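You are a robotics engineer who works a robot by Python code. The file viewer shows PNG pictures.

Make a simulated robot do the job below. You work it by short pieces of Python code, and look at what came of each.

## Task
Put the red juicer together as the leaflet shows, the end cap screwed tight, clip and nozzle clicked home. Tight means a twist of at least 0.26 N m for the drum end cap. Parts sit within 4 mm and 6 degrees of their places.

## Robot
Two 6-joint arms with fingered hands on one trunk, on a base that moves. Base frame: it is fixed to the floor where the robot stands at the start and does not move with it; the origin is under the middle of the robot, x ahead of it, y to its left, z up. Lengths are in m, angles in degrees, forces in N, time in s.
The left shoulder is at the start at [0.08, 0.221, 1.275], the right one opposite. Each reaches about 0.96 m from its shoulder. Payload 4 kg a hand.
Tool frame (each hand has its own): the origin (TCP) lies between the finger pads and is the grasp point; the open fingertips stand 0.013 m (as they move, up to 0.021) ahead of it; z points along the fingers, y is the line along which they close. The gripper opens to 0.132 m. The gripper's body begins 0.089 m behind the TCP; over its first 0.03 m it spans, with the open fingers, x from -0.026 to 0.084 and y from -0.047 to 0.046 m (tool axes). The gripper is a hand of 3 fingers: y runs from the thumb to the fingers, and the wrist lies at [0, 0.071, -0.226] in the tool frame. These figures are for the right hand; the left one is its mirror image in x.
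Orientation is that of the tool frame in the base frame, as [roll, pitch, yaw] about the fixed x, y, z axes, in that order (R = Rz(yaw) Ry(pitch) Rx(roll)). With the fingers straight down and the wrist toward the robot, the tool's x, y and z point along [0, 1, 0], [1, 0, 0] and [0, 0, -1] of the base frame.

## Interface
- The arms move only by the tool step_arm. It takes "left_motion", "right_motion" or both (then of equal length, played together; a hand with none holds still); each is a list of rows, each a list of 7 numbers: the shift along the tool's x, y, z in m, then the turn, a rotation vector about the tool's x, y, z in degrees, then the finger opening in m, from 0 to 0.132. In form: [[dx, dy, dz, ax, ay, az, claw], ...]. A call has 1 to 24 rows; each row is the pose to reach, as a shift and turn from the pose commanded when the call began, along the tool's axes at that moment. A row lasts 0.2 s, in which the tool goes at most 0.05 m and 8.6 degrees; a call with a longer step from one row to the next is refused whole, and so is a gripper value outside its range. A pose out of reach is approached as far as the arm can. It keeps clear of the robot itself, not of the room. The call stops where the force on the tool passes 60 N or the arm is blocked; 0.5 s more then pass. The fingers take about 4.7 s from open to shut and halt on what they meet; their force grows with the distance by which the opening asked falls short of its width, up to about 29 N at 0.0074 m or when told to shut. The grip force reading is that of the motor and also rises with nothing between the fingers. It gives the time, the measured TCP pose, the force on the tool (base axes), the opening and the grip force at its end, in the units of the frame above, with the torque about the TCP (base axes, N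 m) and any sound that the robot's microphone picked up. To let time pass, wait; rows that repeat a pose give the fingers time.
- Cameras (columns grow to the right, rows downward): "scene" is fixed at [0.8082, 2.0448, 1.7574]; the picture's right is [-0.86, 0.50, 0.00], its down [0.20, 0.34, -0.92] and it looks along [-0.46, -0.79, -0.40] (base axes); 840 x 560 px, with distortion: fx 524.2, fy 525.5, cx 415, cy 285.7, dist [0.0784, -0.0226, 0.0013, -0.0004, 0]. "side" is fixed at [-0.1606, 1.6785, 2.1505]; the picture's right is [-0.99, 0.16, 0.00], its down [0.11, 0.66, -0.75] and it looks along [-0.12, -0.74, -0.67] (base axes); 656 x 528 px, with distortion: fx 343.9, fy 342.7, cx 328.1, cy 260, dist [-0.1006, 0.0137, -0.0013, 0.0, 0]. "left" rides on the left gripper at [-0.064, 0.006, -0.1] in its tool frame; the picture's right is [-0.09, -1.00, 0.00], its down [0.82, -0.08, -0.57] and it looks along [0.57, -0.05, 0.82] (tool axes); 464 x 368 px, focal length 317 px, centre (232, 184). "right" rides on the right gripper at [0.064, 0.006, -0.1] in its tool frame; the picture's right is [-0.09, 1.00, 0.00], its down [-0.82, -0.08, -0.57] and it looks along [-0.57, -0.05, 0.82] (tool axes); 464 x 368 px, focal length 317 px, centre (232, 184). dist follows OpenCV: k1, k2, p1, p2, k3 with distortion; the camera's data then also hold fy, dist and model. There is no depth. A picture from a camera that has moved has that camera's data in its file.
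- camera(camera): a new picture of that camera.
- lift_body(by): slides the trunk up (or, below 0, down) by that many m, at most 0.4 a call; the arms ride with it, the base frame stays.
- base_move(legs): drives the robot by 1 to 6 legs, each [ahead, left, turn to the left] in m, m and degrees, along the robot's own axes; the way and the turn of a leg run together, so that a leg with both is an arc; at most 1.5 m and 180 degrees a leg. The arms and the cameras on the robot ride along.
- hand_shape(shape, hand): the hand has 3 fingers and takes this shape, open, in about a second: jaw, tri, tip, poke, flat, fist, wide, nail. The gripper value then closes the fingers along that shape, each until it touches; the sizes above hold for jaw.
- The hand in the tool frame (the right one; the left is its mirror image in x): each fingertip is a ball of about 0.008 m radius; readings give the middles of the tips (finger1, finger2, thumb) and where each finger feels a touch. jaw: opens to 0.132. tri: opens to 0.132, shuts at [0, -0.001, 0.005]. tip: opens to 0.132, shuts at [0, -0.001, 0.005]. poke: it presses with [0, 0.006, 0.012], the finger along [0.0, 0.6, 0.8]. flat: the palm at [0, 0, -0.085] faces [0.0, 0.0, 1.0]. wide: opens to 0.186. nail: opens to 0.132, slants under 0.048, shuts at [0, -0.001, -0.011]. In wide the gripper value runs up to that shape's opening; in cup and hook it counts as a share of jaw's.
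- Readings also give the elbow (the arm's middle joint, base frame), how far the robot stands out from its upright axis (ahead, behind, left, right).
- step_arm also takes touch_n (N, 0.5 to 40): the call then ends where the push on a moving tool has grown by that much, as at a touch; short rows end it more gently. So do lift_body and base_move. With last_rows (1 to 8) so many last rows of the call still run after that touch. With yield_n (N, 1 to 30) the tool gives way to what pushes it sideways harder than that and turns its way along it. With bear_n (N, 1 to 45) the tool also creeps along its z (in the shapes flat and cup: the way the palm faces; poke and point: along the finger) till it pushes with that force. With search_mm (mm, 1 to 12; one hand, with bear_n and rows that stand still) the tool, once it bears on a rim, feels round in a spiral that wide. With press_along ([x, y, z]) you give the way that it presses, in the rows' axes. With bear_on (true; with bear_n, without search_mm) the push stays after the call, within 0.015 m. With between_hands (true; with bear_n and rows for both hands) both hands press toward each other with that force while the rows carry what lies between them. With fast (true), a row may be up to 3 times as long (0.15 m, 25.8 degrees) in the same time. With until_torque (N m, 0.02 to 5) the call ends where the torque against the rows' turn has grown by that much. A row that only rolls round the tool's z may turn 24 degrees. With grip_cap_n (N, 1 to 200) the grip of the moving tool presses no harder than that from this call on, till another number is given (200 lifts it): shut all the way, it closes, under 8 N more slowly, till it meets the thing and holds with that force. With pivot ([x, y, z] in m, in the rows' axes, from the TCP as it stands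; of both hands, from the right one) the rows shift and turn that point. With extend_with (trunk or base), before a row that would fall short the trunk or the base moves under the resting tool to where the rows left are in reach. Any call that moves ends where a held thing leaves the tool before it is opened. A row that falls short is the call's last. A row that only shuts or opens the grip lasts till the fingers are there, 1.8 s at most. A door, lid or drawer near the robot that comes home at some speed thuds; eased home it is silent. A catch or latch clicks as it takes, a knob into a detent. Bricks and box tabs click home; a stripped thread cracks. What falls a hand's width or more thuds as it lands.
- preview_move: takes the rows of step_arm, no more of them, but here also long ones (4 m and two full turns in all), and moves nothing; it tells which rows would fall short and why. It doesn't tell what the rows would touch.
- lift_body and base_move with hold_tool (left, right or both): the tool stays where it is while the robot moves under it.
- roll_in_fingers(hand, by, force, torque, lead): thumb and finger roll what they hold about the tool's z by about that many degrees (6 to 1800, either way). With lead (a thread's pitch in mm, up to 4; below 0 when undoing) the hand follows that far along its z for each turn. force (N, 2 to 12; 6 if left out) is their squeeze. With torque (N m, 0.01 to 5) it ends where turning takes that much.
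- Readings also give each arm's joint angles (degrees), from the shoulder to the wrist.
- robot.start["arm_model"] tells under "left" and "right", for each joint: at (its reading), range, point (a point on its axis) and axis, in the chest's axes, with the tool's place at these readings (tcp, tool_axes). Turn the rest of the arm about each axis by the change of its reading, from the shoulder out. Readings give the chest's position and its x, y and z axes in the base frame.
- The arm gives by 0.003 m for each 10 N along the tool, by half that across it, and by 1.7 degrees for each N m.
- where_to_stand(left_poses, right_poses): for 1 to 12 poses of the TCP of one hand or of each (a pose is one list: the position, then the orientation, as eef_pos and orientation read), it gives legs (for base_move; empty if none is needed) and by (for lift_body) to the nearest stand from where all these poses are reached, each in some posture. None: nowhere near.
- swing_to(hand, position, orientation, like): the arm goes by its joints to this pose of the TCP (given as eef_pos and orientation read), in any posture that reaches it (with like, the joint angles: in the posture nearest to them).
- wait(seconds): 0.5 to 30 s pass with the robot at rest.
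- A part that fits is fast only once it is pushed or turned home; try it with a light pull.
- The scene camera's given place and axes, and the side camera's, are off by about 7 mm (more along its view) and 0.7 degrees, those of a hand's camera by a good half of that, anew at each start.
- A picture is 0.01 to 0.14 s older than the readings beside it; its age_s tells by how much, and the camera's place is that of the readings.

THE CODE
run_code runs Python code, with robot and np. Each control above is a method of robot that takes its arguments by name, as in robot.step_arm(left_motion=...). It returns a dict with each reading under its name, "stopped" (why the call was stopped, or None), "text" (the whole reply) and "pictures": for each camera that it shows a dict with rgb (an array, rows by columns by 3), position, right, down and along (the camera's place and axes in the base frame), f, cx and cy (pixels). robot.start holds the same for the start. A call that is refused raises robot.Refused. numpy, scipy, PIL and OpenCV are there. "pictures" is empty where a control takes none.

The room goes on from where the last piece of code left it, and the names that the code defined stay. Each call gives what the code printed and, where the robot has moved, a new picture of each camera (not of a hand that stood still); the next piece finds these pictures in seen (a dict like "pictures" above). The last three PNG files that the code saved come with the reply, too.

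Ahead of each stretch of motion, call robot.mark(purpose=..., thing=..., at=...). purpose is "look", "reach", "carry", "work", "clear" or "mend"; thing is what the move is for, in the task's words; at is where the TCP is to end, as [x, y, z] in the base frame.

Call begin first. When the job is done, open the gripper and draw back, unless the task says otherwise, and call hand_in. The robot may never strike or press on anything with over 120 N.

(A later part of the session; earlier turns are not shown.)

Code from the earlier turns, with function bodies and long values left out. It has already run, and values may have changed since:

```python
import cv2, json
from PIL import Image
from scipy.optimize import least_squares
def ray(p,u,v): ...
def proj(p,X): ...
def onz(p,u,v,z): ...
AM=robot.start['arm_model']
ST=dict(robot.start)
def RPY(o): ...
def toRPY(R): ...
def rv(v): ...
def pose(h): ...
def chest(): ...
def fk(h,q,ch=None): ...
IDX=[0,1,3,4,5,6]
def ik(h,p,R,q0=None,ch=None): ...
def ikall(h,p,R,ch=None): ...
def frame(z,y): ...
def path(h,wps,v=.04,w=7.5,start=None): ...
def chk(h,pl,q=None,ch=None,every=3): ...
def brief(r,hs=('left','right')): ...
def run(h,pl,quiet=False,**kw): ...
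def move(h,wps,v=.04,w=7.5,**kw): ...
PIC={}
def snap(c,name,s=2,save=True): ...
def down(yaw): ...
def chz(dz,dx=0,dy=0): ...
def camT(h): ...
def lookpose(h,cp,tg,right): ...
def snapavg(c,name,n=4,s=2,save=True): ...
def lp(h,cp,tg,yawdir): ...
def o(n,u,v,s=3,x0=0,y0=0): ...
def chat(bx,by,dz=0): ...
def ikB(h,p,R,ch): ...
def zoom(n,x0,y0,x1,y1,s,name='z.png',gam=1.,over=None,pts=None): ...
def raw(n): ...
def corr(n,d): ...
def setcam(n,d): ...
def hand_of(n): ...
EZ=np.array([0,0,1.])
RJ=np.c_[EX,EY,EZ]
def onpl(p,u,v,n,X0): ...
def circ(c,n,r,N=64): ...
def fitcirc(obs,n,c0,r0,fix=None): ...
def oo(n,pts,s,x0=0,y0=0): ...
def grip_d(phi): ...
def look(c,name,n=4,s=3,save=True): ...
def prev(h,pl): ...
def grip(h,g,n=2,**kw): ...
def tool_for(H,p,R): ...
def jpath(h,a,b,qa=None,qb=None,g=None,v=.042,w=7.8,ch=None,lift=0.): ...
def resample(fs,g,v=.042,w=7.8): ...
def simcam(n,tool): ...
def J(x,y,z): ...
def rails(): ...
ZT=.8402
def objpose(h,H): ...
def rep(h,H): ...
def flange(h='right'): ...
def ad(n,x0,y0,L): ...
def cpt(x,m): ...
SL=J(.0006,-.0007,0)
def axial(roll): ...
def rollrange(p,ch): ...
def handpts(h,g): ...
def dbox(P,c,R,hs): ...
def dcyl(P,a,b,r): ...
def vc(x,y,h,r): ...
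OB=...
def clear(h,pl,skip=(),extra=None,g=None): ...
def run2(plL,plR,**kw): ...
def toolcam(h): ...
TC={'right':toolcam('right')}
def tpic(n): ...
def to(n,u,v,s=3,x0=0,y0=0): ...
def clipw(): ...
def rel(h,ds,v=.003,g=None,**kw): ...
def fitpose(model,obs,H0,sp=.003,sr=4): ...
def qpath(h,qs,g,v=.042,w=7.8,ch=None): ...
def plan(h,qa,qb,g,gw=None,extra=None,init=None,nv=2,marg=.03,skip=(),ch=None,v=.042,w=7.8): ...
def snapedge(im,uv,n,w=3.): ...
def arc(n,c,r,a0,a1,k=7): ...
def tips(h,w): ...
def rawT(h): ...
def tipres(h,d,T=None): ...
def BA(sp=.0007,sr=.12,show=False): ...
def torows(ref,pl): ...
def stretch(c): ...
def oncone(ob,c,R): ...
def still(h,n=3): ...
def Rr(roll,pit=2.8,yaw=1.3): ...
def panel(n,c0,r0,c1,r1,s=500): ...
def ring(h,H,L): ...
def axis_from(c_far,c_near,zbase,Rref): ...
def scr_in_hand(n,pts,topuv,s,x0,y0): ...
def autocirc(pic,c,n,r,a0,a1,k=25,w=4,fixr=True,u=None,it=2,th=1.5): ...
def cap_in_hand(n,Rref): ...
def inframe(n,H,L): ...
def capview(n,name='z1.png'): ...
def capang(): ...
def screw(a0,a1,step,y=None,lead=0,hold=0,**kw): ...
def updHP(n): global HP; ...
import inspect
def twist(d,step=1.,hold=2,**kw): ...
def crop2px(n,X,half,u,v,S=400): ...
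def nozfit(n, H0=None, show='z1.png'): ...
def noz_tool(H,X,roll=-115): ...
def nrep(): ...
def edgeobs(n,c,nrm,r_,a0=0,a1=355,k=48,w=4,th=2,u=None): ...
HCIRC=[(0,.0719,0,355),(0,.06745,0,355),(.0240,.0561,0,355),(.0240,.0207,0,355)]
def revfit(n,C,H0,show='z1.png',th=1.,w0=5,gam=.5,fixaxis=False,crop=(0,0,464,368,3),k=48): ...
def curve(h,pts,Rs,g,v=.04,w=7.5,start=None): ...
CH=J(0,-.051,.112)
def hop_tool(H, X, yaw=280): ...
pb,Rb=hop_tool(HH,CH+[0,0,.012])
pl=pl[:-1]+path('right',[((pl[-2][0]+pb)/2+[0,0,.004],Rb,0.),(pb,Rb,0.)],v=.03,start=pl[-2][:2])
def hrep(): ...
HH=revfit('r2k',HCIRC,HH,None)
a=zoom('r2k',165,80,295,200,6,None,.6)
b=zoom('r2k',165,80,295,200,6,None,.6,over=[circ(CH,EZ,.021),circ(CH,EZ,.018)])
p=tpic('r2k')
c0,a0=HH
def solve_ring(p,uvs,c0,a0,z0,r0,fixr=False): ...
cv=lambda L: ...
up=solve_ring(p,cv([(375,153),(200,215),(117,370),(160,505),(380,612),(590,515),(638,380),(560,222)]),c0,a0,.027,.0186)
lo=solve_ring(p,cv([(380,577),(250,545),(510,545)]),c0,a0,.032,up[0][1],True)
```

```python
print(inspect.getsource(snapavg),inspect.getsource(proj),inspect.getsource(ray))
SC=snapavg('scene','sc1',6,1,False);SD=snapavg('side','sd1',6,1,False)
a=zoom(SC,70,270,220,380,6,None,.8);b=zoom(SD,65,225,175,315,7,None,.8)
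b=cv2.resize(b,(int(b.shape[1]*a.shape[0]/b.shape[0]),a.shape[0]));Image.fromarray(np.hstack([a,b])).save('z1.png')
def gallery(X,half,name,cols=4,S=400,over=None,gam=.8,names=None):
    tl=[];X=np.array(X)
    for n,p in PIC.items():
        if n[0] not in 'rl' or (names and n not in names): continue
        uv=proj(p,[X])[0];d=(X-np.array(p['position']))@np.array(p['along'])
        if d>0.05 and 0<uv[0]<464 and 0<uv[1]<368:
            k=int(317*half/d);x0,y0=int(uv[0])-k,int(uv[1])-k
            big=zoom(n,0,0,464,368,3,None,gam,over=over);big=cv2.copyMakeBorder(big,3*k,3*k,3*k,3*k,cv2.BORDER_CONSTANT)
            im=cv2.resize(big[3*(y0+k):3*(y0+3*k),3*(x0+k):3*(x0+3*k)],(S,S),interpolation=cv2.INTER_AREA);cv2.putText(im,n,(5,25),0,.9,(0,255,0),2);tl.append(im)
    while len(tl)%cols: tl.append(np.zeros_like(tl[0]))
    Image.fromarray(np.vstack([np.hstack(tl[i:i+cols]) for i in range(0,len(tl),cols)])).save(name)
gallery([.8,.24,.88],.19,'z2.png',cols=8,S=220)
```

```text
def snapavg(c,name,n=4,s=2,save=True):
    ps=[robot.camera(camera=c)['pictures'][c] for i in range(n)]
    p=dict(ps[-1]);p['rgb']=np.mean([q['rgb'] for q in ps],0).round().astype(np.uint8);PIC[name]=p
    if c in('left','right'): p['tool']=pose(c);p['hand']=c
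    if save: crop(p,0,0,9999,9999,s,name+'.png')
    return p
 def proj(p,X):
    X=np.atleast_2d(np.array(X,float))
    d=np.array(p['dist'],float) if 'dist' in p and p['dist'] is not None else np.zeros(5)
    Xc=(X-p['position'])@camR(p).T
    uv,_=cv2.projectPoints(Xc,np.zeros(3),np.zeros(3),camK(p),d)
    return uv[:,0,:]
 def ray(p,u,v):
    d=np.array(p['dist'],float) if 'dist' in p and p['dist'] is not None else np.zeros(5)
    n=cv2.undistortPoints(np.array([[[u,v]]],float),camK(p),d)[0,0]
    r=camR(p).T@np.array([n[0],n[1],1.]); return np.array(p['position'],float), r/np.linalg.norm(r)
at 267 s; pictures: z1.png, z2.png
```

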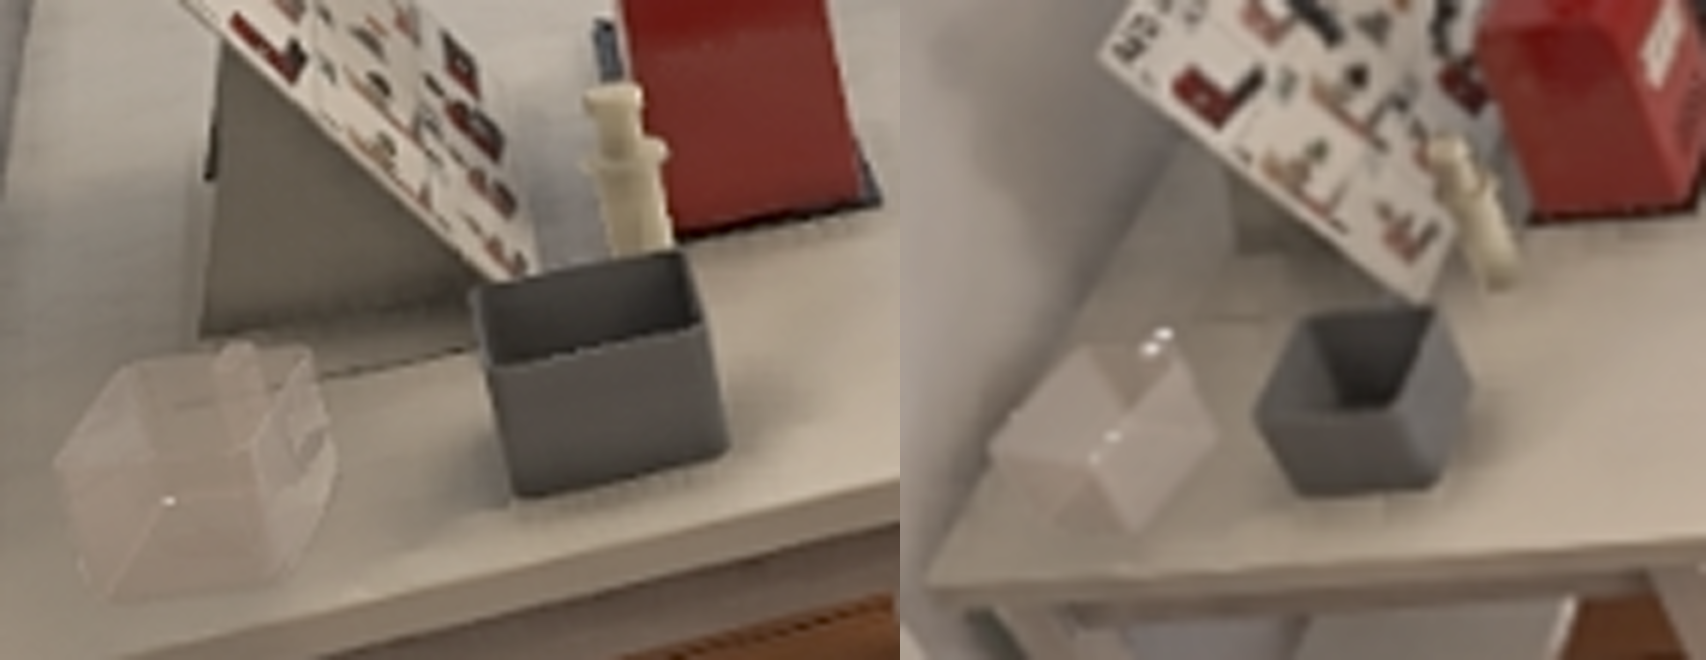

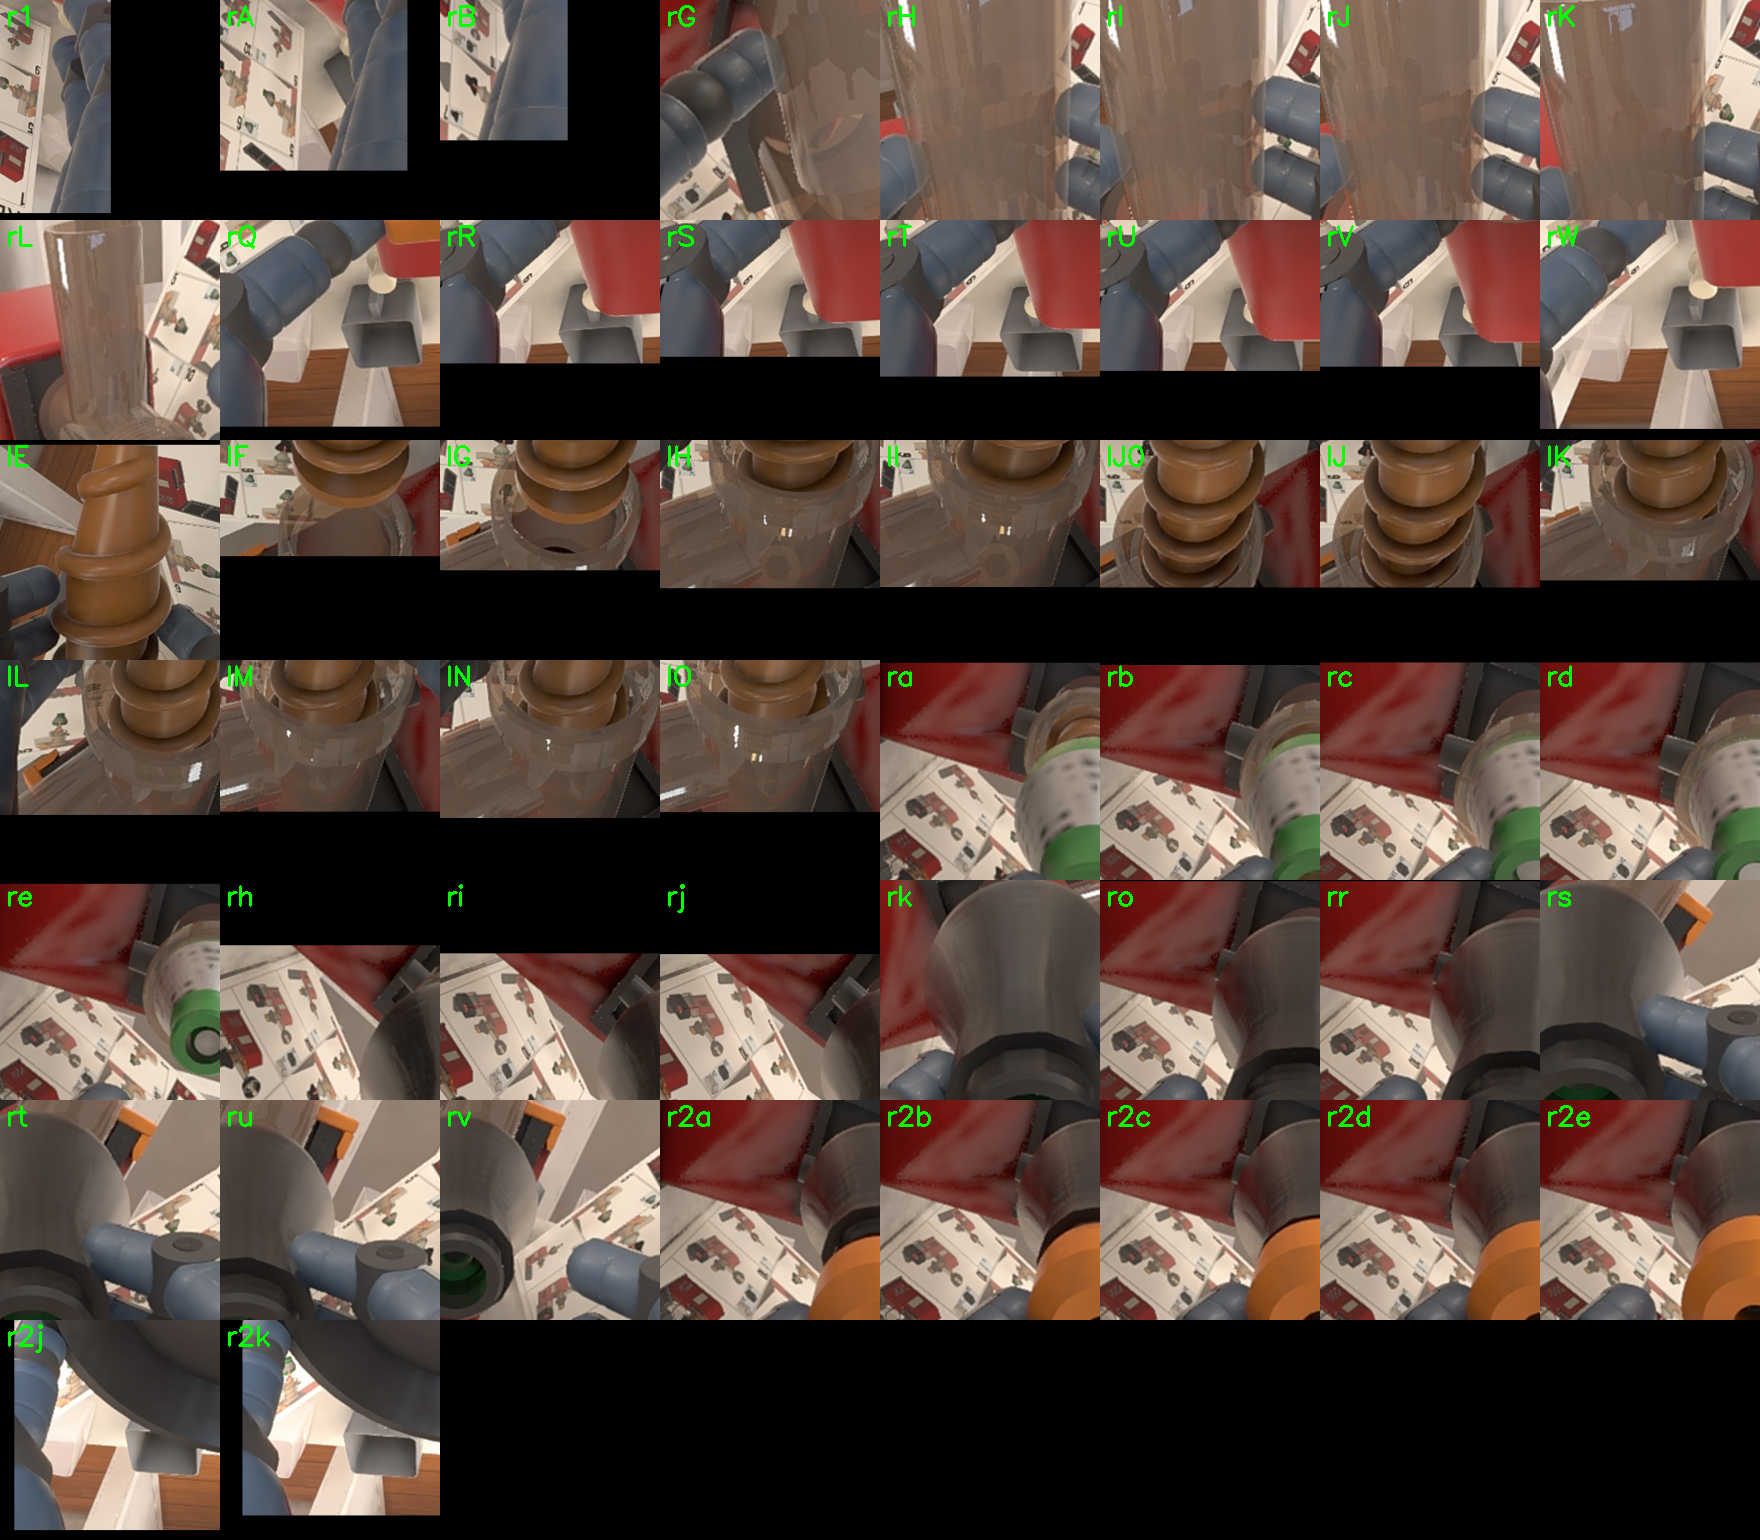

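```python
print(proj(PIC['rW'],[[.8,.24,.88]]))
zoom('rW',60,230,260,350,8,'z1.png',1.);zoom('lB',0,0,464,368,3,'z2.png',.9)
a=zoom('r2a',25,95,135,205,8,None,.7);b=zoom('rv',290,170,400,340,5,None,.7);b=cv2.resize(b,(int(b.shape[1]*a.shape[0]/b.shape[0]),a.shape[0]));Image.fromarray(np.hstack([np.rot90(a),b])).save('z3.png')
```

```text
[[152.5672 279.6964]]
at 267 s; pictures: z1.png, z2.png, z3.png
```

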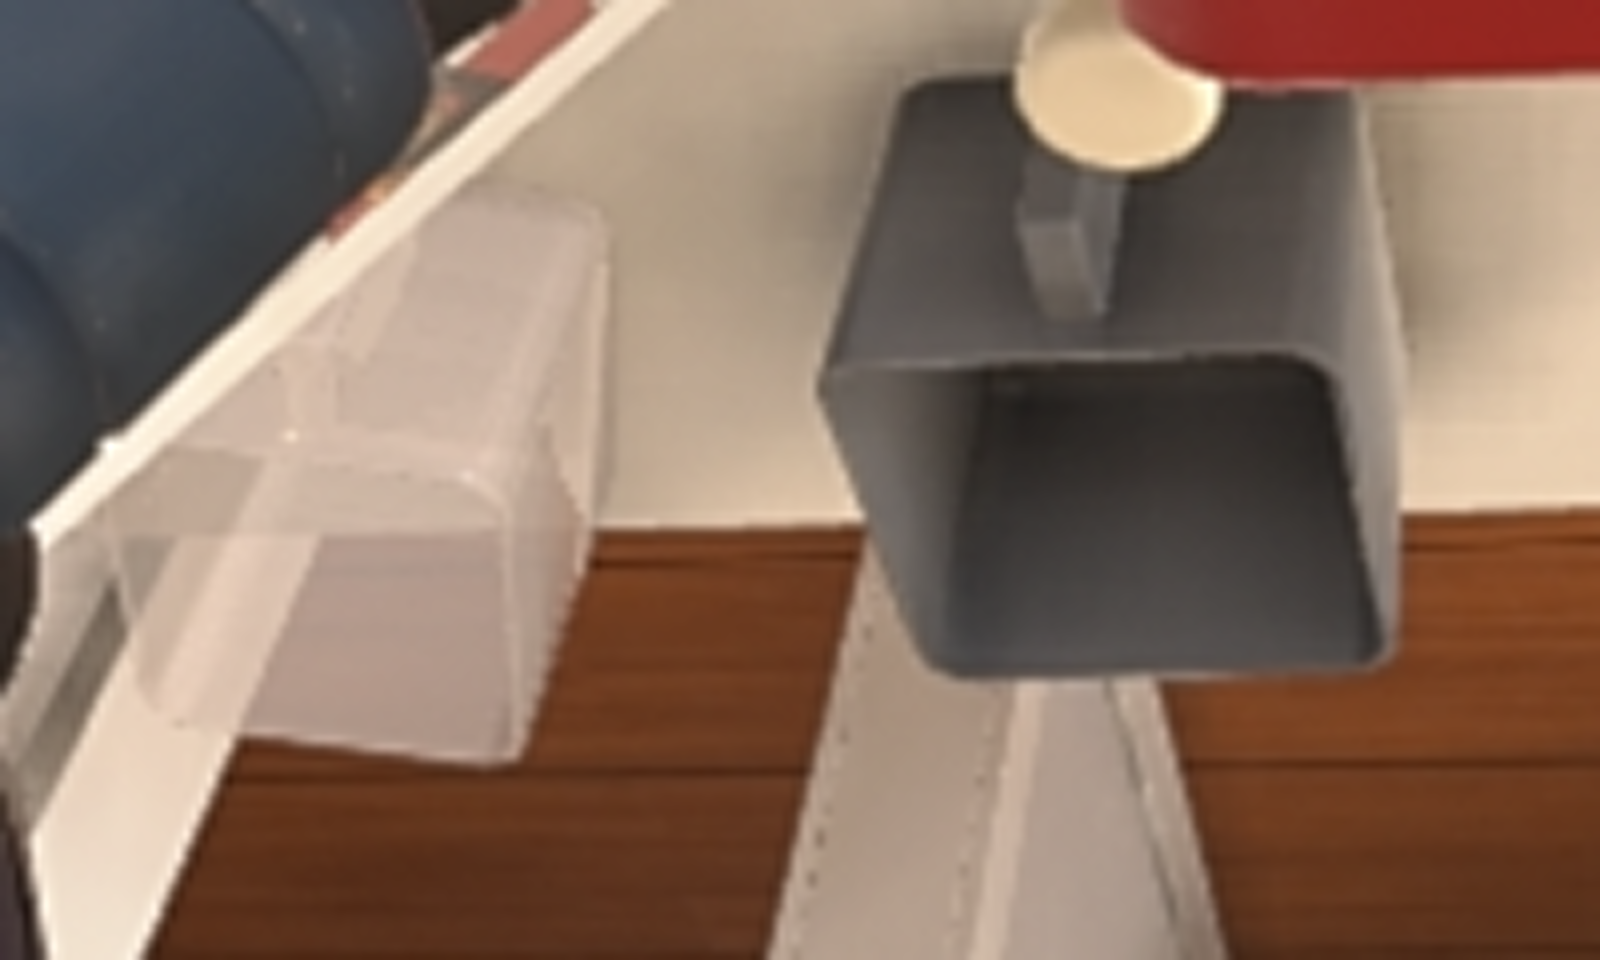

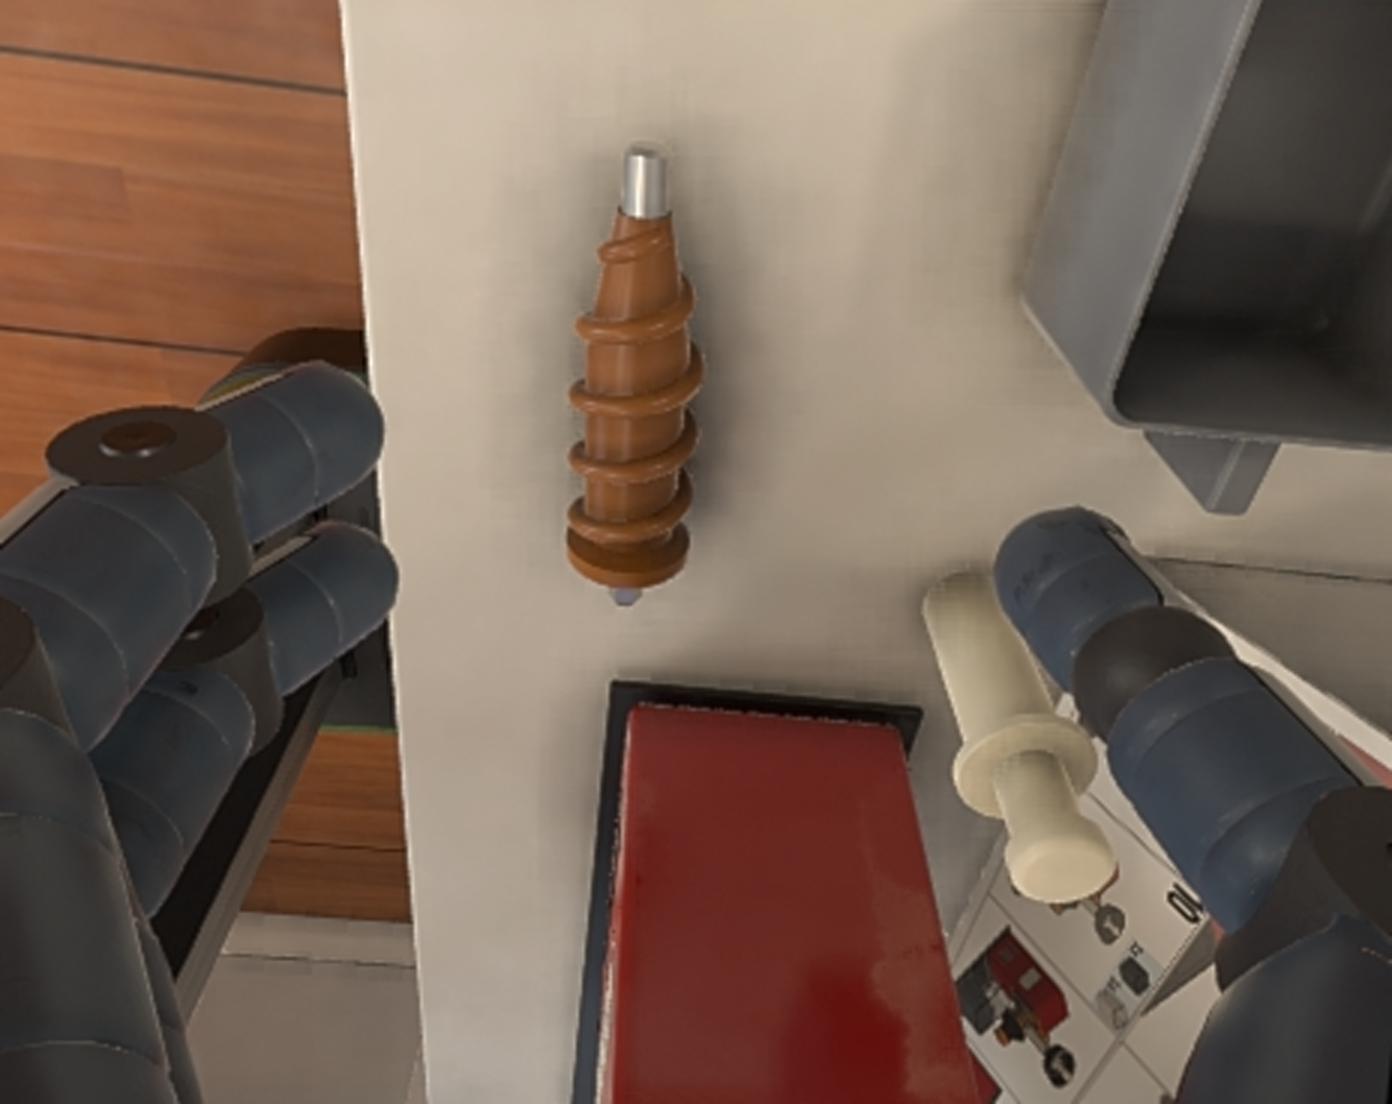

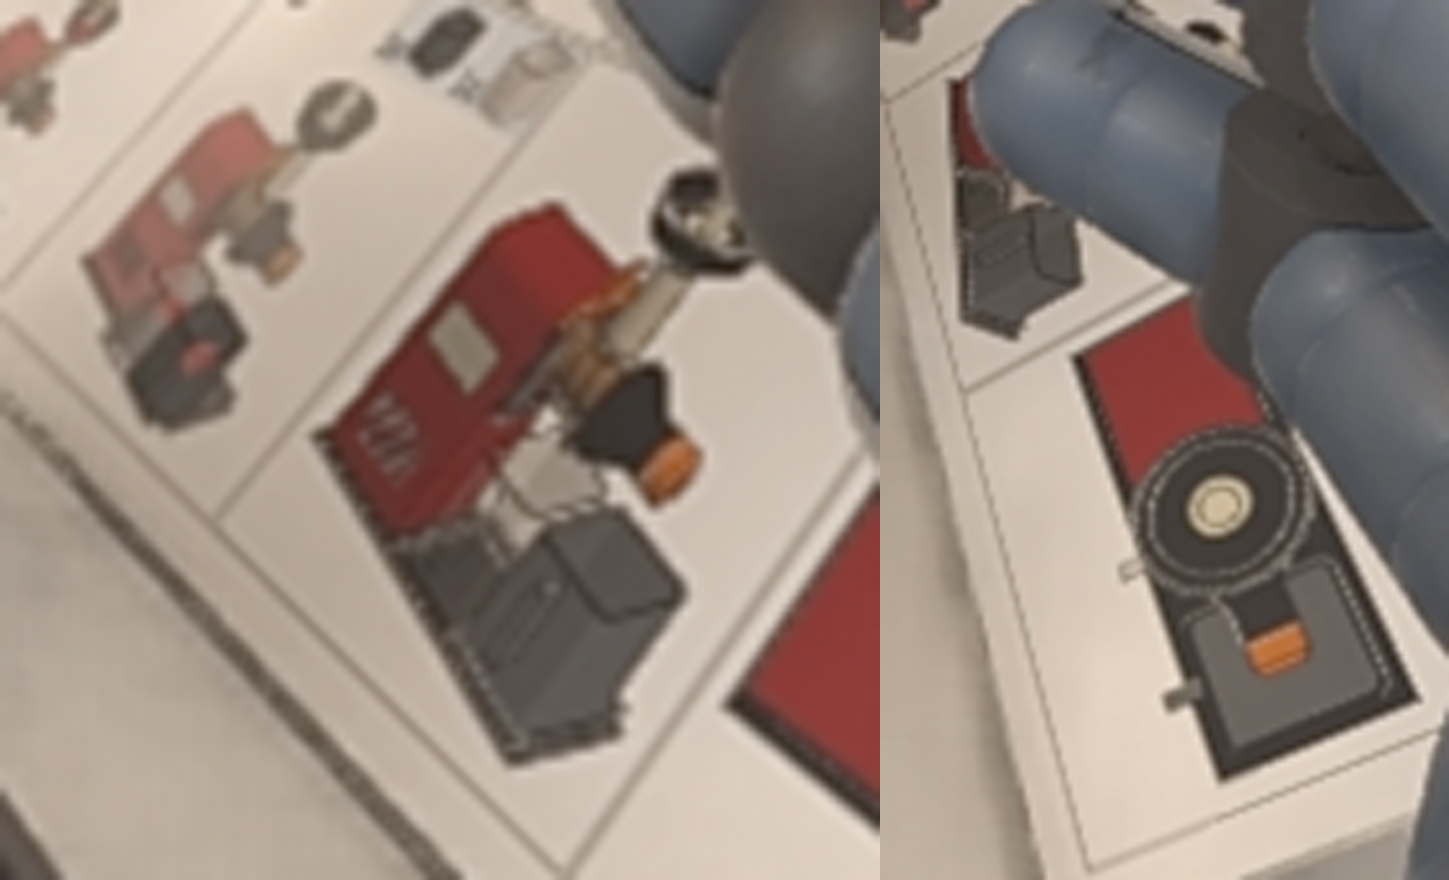

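```python
def rrect(c,yaw,a,b,rc,z,n=6):
    # a: half length along local x (handle at -x), b: half width
    P=[]
    for (sx,sy,t0) in[(1,1,0),(-1,1,90),(-1,-1,180),(1,-1,270)]:
        for t in np.radians(np.linspace(t0,t0+90,n)): P.append([sx*(a-rc)+rc*np.cos(t),sy*(b-rc)+rc*np.sin(t),z])
    P=np.array(P+P[:1]);R=yaw if np.ndim(yaw) else rv([0,0,yaw]);return np.array(c)+P@R.T
def sdrr(X,c,yaw,a,b,rc):
    q=np.abs((X-c)@rv([0,0,yaw]))[:2]-[a-rc,b-rc];return np.linalg.norm(np.maximum(q,0))+min(q.max(),0)-rc
def fitbox(top,bot,x0,rc=.008):
    def f(x):
        c=np.array([x[0],x[1],0]);return [sdrr(onz(*ob,ZT+x[5]),c,x[2],x[3],x[4],rc)*1000 for ob in top]+[sdrr(onz(*ob,ZT),c,x[2],x[3],x[4],rc)*1000 for ob in bot]
    s=least_squares(f,x0,x_scale=[.001,.001,1,.001,.001,.001]);print(s.x,s.fun.round(1));return s.x
top=oo('rW',[(900,358),(1250,345),(1360,500),(1388,630),(1300,672),(1000,680),(900,610),(840,450)],8,60,230)+oo('lB',[(1232,30),(1180,190),(1125,370),(1160,431),(1380,450)],3)
bot=oo('rW',[(950,78),(1000,76)],8,60,230)+oo('lB',[(1100,20),(1035,260)],3)
BIN=fitbox(top,bot,[.7,.23,85,.05,.05,.085])
top=oo('rW',[(200,445),(420,468),(515,600),(522,720),(430,762),(220,733),(130,640),(112,540)],8,60,230)
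bot=oo('rW',[(490,183),(560,195),(610,300),(608,400)],8,60,230)
JUG=fitbox(top,bot,[.9,.27,80,.05,.045,.085])
def boxlines(B,z0=ZT,rc=.008): return [rrect([B[0],B[1],z0],B[2],B[3],B[4],rc,0),rrect([B[0],B[1],z0],B[2],B[3],B[4],rc,B[5])]
zoom('rW',60,230,260,350,8,'z1.png',1.,over=boxlines(BIN)+boxlines(JUG))
zoom(SC,40,240,280,400,6,'z2.png',.8,over=boxlines(BIN)+boxlines(JUG))
print(onz(*o('rW',620,530,8,60,230),ZT),onz(*o('rW',1590,508,8,60,230),ZT))
print([onz(SC,*uv,ZT) for uv in [(56,388),(262,343),(77,259),(211,241)]],[onz(SD,*uv,ZT) for uv in [(69,307),(177,299),(211,186)]])
print(OB['wall'](np.array([[.9,.27,1.],[.9,-.7,1.]])))
```

```text
[ 0.7024  0.2339 89.6021  0.0585  0.0546  0.0842] [ 2.  -0.8  0.7 -0.1  1.2 -1.2  1.1 -1.1  1.3  0.7 -1.1  1.3  3.1 -2.5 -3.1 -0.9 -0.8]
[ 0.8981  0.254  71.7945  0.0607  0.0456  0.0808] [-1.3  1.   0.6  0.6  0.6 -0.6  0.5 -0.5  0.5 -0.2 -0.1 -1.1]
[0.8777 0.3425 0.8402] [0.608  0.358  0.8402]
[array([1.0442, 0.3276, 0.8402]), array([0.4523, 0.3719, 0.8402]), array([ 0.9867, -0.9112,  0.8402]), array([ 0.3806, -0.8853,  0.8402])] [array([1.0055, 0.3812, 0.8402]), array([0.4271, 0.4046, 0.8402]), array([ 0.3629, -0.7654,  0.8402])]
[0.1284 0.0719]
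at 267 s; pictures: z1.png, z2.png
```

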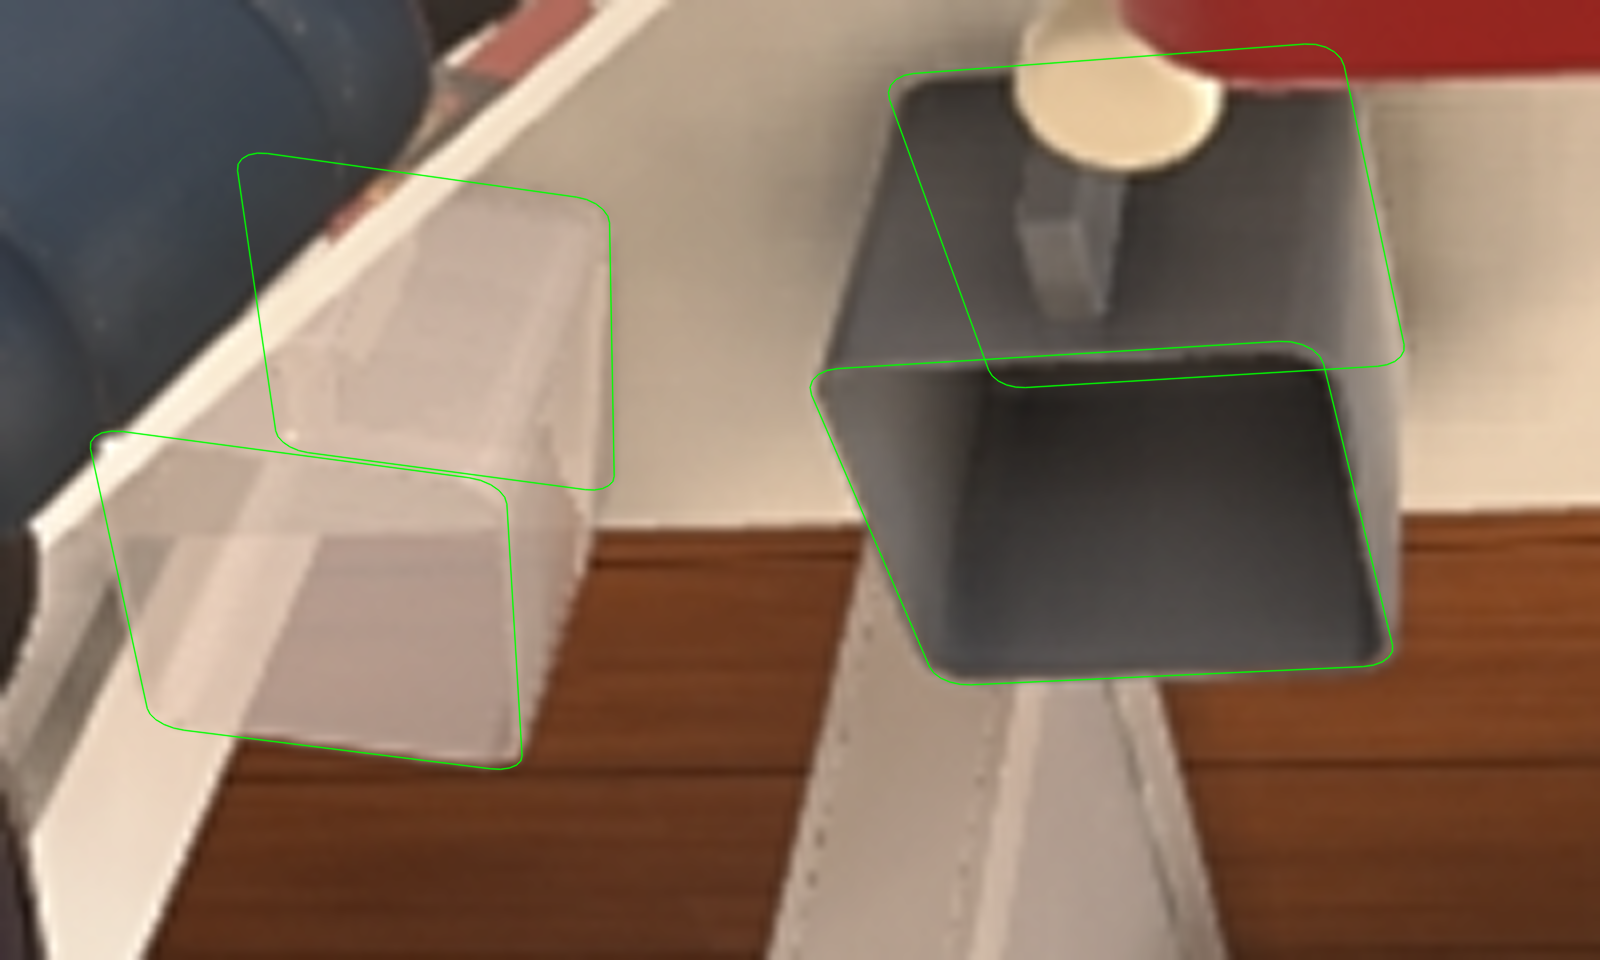

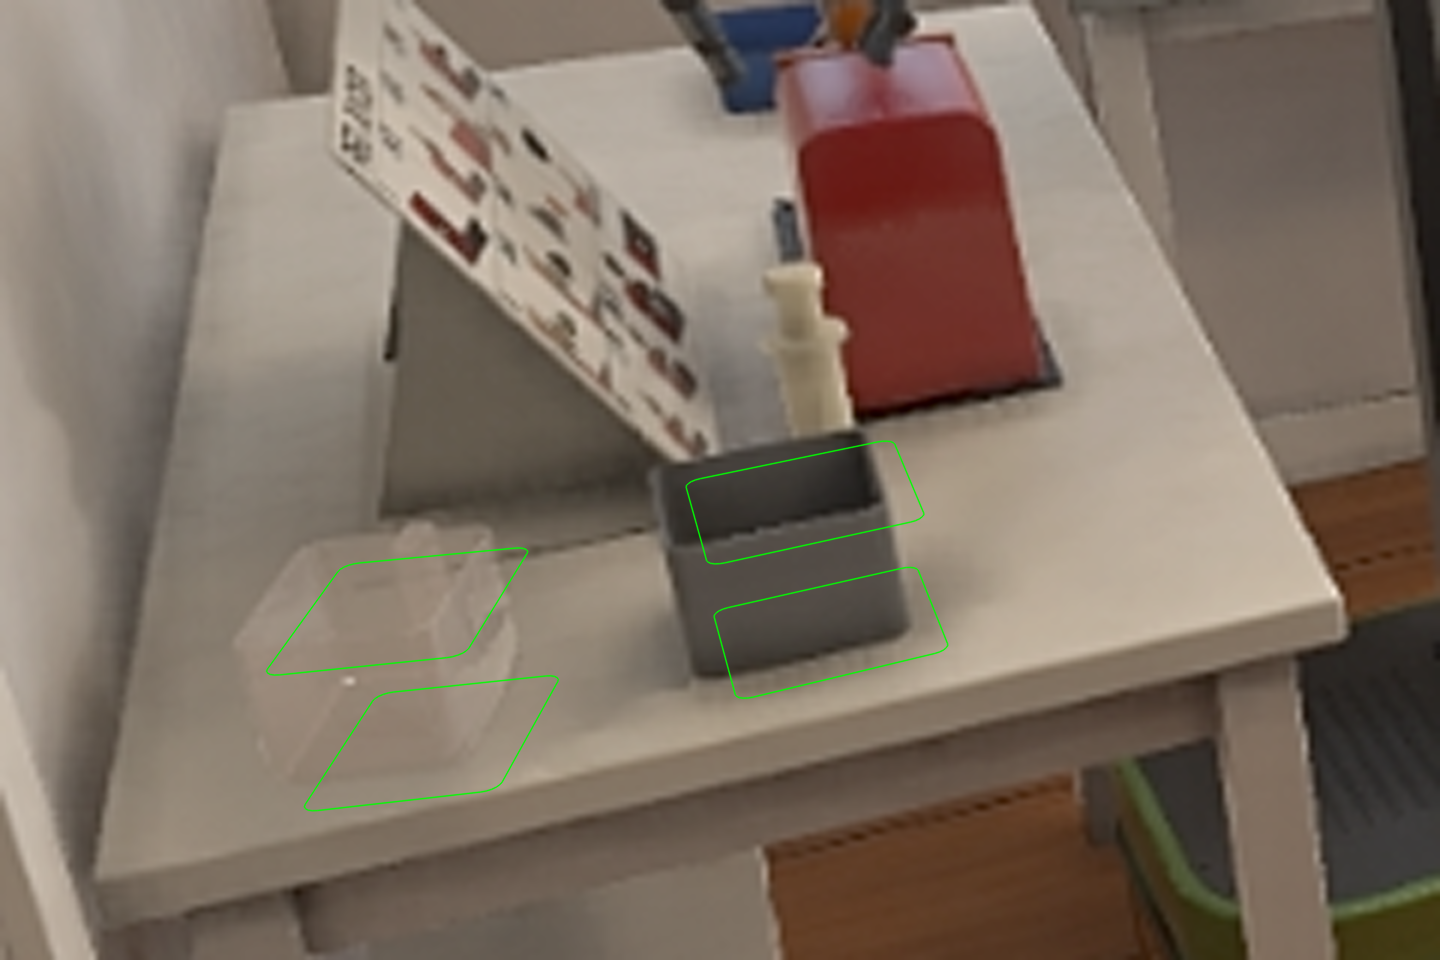

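```python
def boxR(yaw,tilt=30): # grip across a container whose long axis (handle->front) has this yaw; the hand leans toward the handle
    R=down(yaw+180);return R@rv([0,-tilt,0])
print(boxR(0))
TG={'pushHi':(CH+[0,0,.177],None),'pushLo':(CH+[0,0,.045],None),'jug':([.887,.221,.90],boxR(72)),'bin':([.701,.199,.905],boxR(88)),
 'jug0':(J(-.17,-.068,-.08),boxR(-3.3)),'jug1':(J(-.085,-.068,-.09),boxR(-3.3)),'bin0':(J(-.19,-.174,-.08),boxR(-3.3)),'bin1':(J(-.085,-.174,-.09),boxR(-3.3))}
print(AM['left']['range'])
def ik1(h,p,R,ch):
    out=[]
    for j5,j7 in[(30,140),(-30,-140),(70,90),(-70,-90)]:
        q,e=ik(h,np.array(p),R,[20,10,0,90,j5,-70,j7],ch)
        if e<1 and q[5]<0 and not any(np.abs(q-x).max()<3 for x in out): out.append(q);break
    return [x.round(0).astype(int).tolist() for x in out]
for bx,by in[(.1,-.1),(.15,-.1),(.15,-.2),(.15,0)]:
    print('base',bx,by)
    for yaw in(170,200,230,260): print(' push',yaw,[ik1('left',TG[k][0],down(yaw),chat(bx,by,.03)) for k in('pushHi','pushLo')])
    for dz in(0,-.1,-.2):
        print(' dz',dz,{k:ik1('left',*TG[k],chat(bx,by,dz)) for k in list(TG)[2:]})
```

```text
[[-0.866  0.     0.5  ]
 [ 0.     1.     0.   ]
 [-0.5    0.    -0.866]]
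[[-107.0, 107.0], [-66.0, 124.0], [0.0, 0.0], [2.0, 147.0], [-164.0, 164.0], [-115.0, 115.0], [-172.0, 172.0]]
base 0.1 -0.1
 push 170 [[[-33, 32, 0, 108, 40, -115, 139]], [[-33, 20, 0, 100, 37, -100, 127]]]
 push 200 [[[-36, 29, 0, 114, 22, -106, 159]], [[-36, 17, 0, 106, 21, -88, 152]]]
 push 230 [[], []]
 push 260 [[[-45, 29, 0, 114, -23, -107, -158]], [[-45, 17, 0, 106, -22, -88, -151]]]
 dz 0 {'jug': [], 'bin': [[-4, 12, 0, 70, -36, -45, -172]], 'jug0': [[-68, -14, 0, 100, -6, -38, 147]], 'jug1': [[-54, -7, 0, 92, 10, -38, 125]], 'bin0': [[-77, 0, 0, 87, -17, -41, 161]], 'bin1': [[-64, 7, 0, 77, -1, -35, 140]]}
 dz -0.1 {'jug': [[1, 41, 0, 40, -15, -34, 159]], 'bin': [], 'jug0': [[-68, -14, 0, 117, -5, -55, 144]], 'jug1': [[-54, -7, 0, 109, 8, -54, 128]], 'bin0': [[-77, 0, 0, 104, -13, -57, 156]], 'bin1': [[-64, 6, 0, 95, -1, -52, 139]]}
 dz -0.2 {'jug': [[1, 38, 0, 61, -11, -53, 152]], 'bin': [[-4, 13, 0, 102, -25, -74, 169]], 'jug0': [[-68, -10, 0, 131, -4, -73, 143]], 'jug1': [[-54, -4, 0, 123, 6, -71, 131]], 'bin0': [[-77, 4, 0, 116, -12, -73, 152]], 'bin1': [[-64, 9, 0, 108, -1, -69, 139]]}
base 0.15 -0.1
 push 170 [[], [[-37, 15, 0, 109, 36, -100, 131]]]
 push 200 [[[-41, 24, 0, 122, 20, -109, 163]], [[-41, 11, 0, 114, 18, -89, 156]]]
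 push 230 [[], []]
 push 260 [[[-50, 25, 0, 120, -26, -111, -157]], [[-50, 12, 0, 112, -25, -92, -148]]]
 dz 0 {'jug': [[1, 38, 0, 27, -26, -20, 171]], 'bin': [], 'jug0': [[-78, -16, 0, 102, -18, -40, 162]], 'jug1': [[-62, -11, 0, 96, 1, -37, 137]], 'bin0': [[-85, -1, 0, 88, -25, -43, 172]], 'bin1': [[-70, 4, 0, 81, -9, -37, 151]]}
 dz -0.1 {'jug': [[1, 29, 0, 61, -13, -43, 155]], 'bin': [], 'jug0': [[-78, -17, 0, 119, -14, -56, 156]], 'jug1': [[-62, -12, 0, 113, 0, -53, 138]], 'bin0': [[-85, -1, 0, 105, -20, -59, 164]], 'bin1': [[-70, 3, 0, 98, -7, -53, 147]]}
 dz -0.2 {'jug': [[1, 29, 0, 77, -10, -59, 151]], 'bin': [[-5, 6, 0, 111, -25, -76, 168]], 'jug0': [[-78, -12, 0, 133, -12, -74, 152]], 'jug1': [[-62, -8, 0, 127, 0, -71, 138]], 'bin0': [[-85, 3, 0, 118, -17, -75, 158]], 'bin1': [[-70, 6, 0, 111, -6, -70, 145]]}
base 0.15 -0.2
 push 170 [[], [[-25, 8, 0, 118, 41, -108, 125]]]
 push 200 [[], [[-28, 3, 0, 124, 25, -95, 148]]]
 push 230 [[], []]
 push 260 [[[-40, 18, 0, 134, -20, -114, -165]], [[-40, 2, 0, 125, -19, -91, -157]]]
 dz 0 {'jug': [], 'bin': [[10, 4, 0, 80, -23, -40, 169]], 'jug0': [[-71, -31, 0, 112, -11, -33, 153]], 'jug1': [[-50, -23, 0, 105, 16, -36, 116]], 'bin0': [[-83, -16, 0, 102, -23, -42, 170]], 'bin1': [[-64, -10, 0, 95, -1, -37, 140]]}
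 dz -0.1 {'jug': [[12, 31, 0, 57, -1, -40, 140]], 'bin': [[10, 3, 0, 98, -17, -56, 161]], 'jug0': [[-71, -33, 0, 130, -8, -49, 149]], 'jug1': [[-50, -25, 0, 123, 12, -52, 122]], 'bin0': [[-83, -17, 0, 119, -18, -57, 162]], 'bin1': [[-64, -11, 0, 113, -1, -53, 139]]}
 dz -0.2 {'jug': [[12, 31, 0, 74, -1, -57, 139]], 'bin': [[10, 7, 0, 111, -15, -71, 156]], 'jug0': [[-70, -29, 0, 145, -6, -67, 146]], 'jug1': [[-50, -21, 0, 138, 10, -69, 126]], 'bin0': [[-83, -12, 0, 133, -16, -75, 156]], 'bin1': [[-64, -7, 0, 126, -1, -71, 139]]}
base 0.15 0
 push 170 [[[-46, 35, 0, 102, 33, -107, 145]], [[-46, 24, 0, 95, 31, -92, 135]]]
 push 200 [[[-50, 32, 0, 107, 13, -101, 167]], [[-50, 21, 0, 100, 13, -83, 162]]]
 push 230 [[[-54, 32, 0, 108, -9, -100, -171]], [[-54, 21, 0, 100, -9, -82, -168]]]
 push 260 [[[-58, 34, 0, 103, -30, -106, -149]], [[-58, 23, 0, 96, -28, -90, -140]]]
 dz 0 {'jug': [[-9, 42, 0, 19, -48, -22, -162]], 'bin': [[-18, 7, 0, 77, -42, -55, -158]], 'jug0': [[-81, -1, 0, 88, -21, -42, 166]], 'jug1': [[-69, 3, 0, 81, -8, -37, 149]], 'bin0': [], 'bin1': [[-74, 20, 0, 58, -16, -32, 160]]}
 dz -0.1 {'jug': [[-9, 30, 0, 59, -23, -45, 169]], 'bin': [[-18, 6, 0, 95, -36, -68, -171]], 'jug0': [[-81, -2, 0, 105, -16, -58, 159]], 'jug1': [[-69, 2, 0, 99, -6, -53, 146]], 'bin0': [[-86, 14, 0, 86, -21, -56, 166]], 'bin1': [[-74, 18, 0, 79, -11, -50, 153]]}
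 dz -0.2 {'jug': [[-9, 30, 0, 75, -18, -61, 162]], 'bin': [], 'jug0': [[-81, 3, 0, 118, -14, -74, 155]], 'jug1': [[-69, 6, 0, 112, -5, -70, 144]], 'bin0': [[-86, 17, 0, 99, -18, -71, 161]], 'bin1': [[-74, 20, 0, 93, -9, -65, 150]]}
at 267 s; pictures: none, as the robot has not moved
```

```python
BX,BY=.10,-.18
for yaw in(180,190,200,210,220): print(' push',yaw,[ik1('left',TG[k][0],down(yaw),chat(BX,BY,.035)) for k in('pushHi','pushLo')],ik1('left',TG['pushHi'][0],down(yaw),chat(BX,BY,0)))
for dz in(-.1,-.15,-.2): print(' dz',dz,{k:ik1('left',*TG[k],chat(BX,BY,dz)) for k in list(TG)[2:]})
PU=np.array([.6545,.048,ZT])
for yaw in(225,240,255): print(yaw,ik1('left',PU+[0,0,.135],down(yaw),chest()),ik1('left',PU+[0,0,.135],down(yaw),chat(BX,BY,0)))
T=TC['right'];Rt=np.c_[T['right'],T['down'],T['along']];pts=np.array([CH+[0,0,.06],J(-.15,-.23,-.15),J(.07,-.23,-.15),J(-.15,0,-.15)])
q0=np.array(ST['right_joint angles']);chB=chat(BX,BY,0)
def f(x):
    q=np.zeros(7);q[IDX]=x;p,R,js=fk('right',q,chB);Xc=(pts-(p+R@T['position']))@(R@Rt);uv=Xc[:,:2]/np.maximum(Xc[:,2:],.05)
    return np.r_[np.maximum(np.abs(uv)-[.55,.48],0).ravel()*600,(q-q0)*.15,max(p[1]+.6,0)*1000,(p[2]-1.17)*200,(p[0]-.5)*100,np.maximum(np.abs(q[[5,6]])-[85,155],0)*2]
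s=least_squares(f,[10,0,100,0,-60,-130]);q=np.zeros(7);q[IDX]=s.x;PK=fk('right',q,chB);print(q,s.cost,PK[0],toRPY(PK[1]),np.round(PK[2],2))
for ch_ in (chest(),chat(BX,BY,.035),chat(BX,BY,-.15)): print(ik('right',PK[0],PK[1],q,ch_))
# pusher
p=PIC['lQ'];cam=np.array(p['position'])
ov=[circ(PU+[0,0,z],EZ,r_) for z,r_ in[(0,.0165),(.095,.022),(.13,.0145)]]
a=zoom('lQ',205,60,285,165,8,None,1.3,over=ov);b=zoom('lB',297,187,382,305,8,None,1.3,over=ov);b=cv2.resize(b,(int(b.shape[1]*a.shape[0]/b.shape[0]),a.shape[0]));Image.fromarray(np.hstack([a,b])).save('z1.png')
```

```text
push 180 [[], [[-25, 13, 0, 110, 36, -101, 130]]] []
 push 190 [[[-26, 24, 0, 120, 35, -114, 149]], [[-26, 12, 0, 112, 31, -96, 138]]] []
 push 200 [[[-27, 23, 0, 122, 28, -111, 156]], [[-27, 10, 0, 114, 26, -92, 146]]] []
 push 210 [[[-29, 23, 0, 123, 21, -109, 162]], [[-29, 9, 0, 115, 19, -89, 155]]] [[-29, 27, 0, 124, 21, -114, 164]]
 push 220 [[[-30, 22, 0, 124, 13, -108, 169]], [[-30, 9, 0, 116, 12, -87, 164]]] [[-30, 27, 0, 125, 14, -113, 170]]
 dz -0.1 {'jug': [[9, 43, 0, 36, -6, -31, 146]], 'bin': [[6, 11, 0, 89, -21, -55, 166]], 'jug0': [[-60, -26, 0, 126, 3, -52, 134]], 'jug1': [[-44, -17, 0, 118, 16, -55, 116]], 'bin0': [[-74, -12, 0, 115, -10, -56, 152]], 'bin1': [[-58, -5, 0, 107, 4, -54, 132]]}
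 dz -0.15 {'jug': [[9, 40, 0, 50, -5, -42, 144]], 'bin': [[6, 12, 0, 96, -19, -63, 163]], 'jug0': [[-60, -25, 0, 133, 3, -60, 135]], 'jug1': [[-44, -16, 0, 125, 15, -63, 119]], 'bin0': [[-74, -10, 0, 122, -10, -65, 150]], 'bin1': [[-58, -3, 0, 114, 4, -62, 133]]}
 dz -0.2 {'jug': [[9, 40, 0, 59, -4, -51, 143]], 'bin': [[6, 14, 0, 102, -18, -70, 160]], 'jug0': [[-60, -22, 0, 140, 2, -70, 135]], 'jug1': [[-44, -13, 0, 132, 14, -72, 122]], 'bin0': [[-74, -8, 0, 129, -9, -73, 148]], 'bin1': [[-58, -1, 0, 120, 4, -71, 134]]}
225 [[43, 9, 0, 91, 40, -96, 98]] [[8, 7, 0, 93, 32, -76, 126]]
240 [[42, 6, 0, 95, 38, -87, 111]] [[6, 5, 0, 95, 24, -68, 142]]
255 [[41, 3, 0, 98, 33, -78, 124]] [[3, 4, 0, 97, 13, -63, 160]]
[  54.5077   -9.5179    0.      137.6162   18.475   -96.6945 -169.1126] 993.4471706452133 [ 0.4167 -0.5934  1.1293] [ 170.059    20.1472 -142.5971] [[ 0.18 -0.4   1.65]
 [ 0.18 -0.4   1.54]
 [ 0.17 -0.38  1.43]
 [ 0.16 -0.38  1.17]
 [ 0.23 -0.47  1.21]
 [ 0.33 -0.62  1.35]
 [ 0.37 -0.63  1.29]]
(array([-15.8888, -65.7854,   0.    , 147.    , -30.4955, -41.5632, -87.4251]), np.float64(70.09079463224847))
(array([  54.5107,  -12.5508,    0.    ,  133.6808,   18.346 ,  -90.0825, -171.3175]), np.float64(4.8954381758211466e-08))
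(array([  59.2367,    6.5006,    0.    ,  147.    ,   29.9827, -115.    , -158.3884]), np.float64(35.01841072149626))
at 267 s; pictures: z1.png
```

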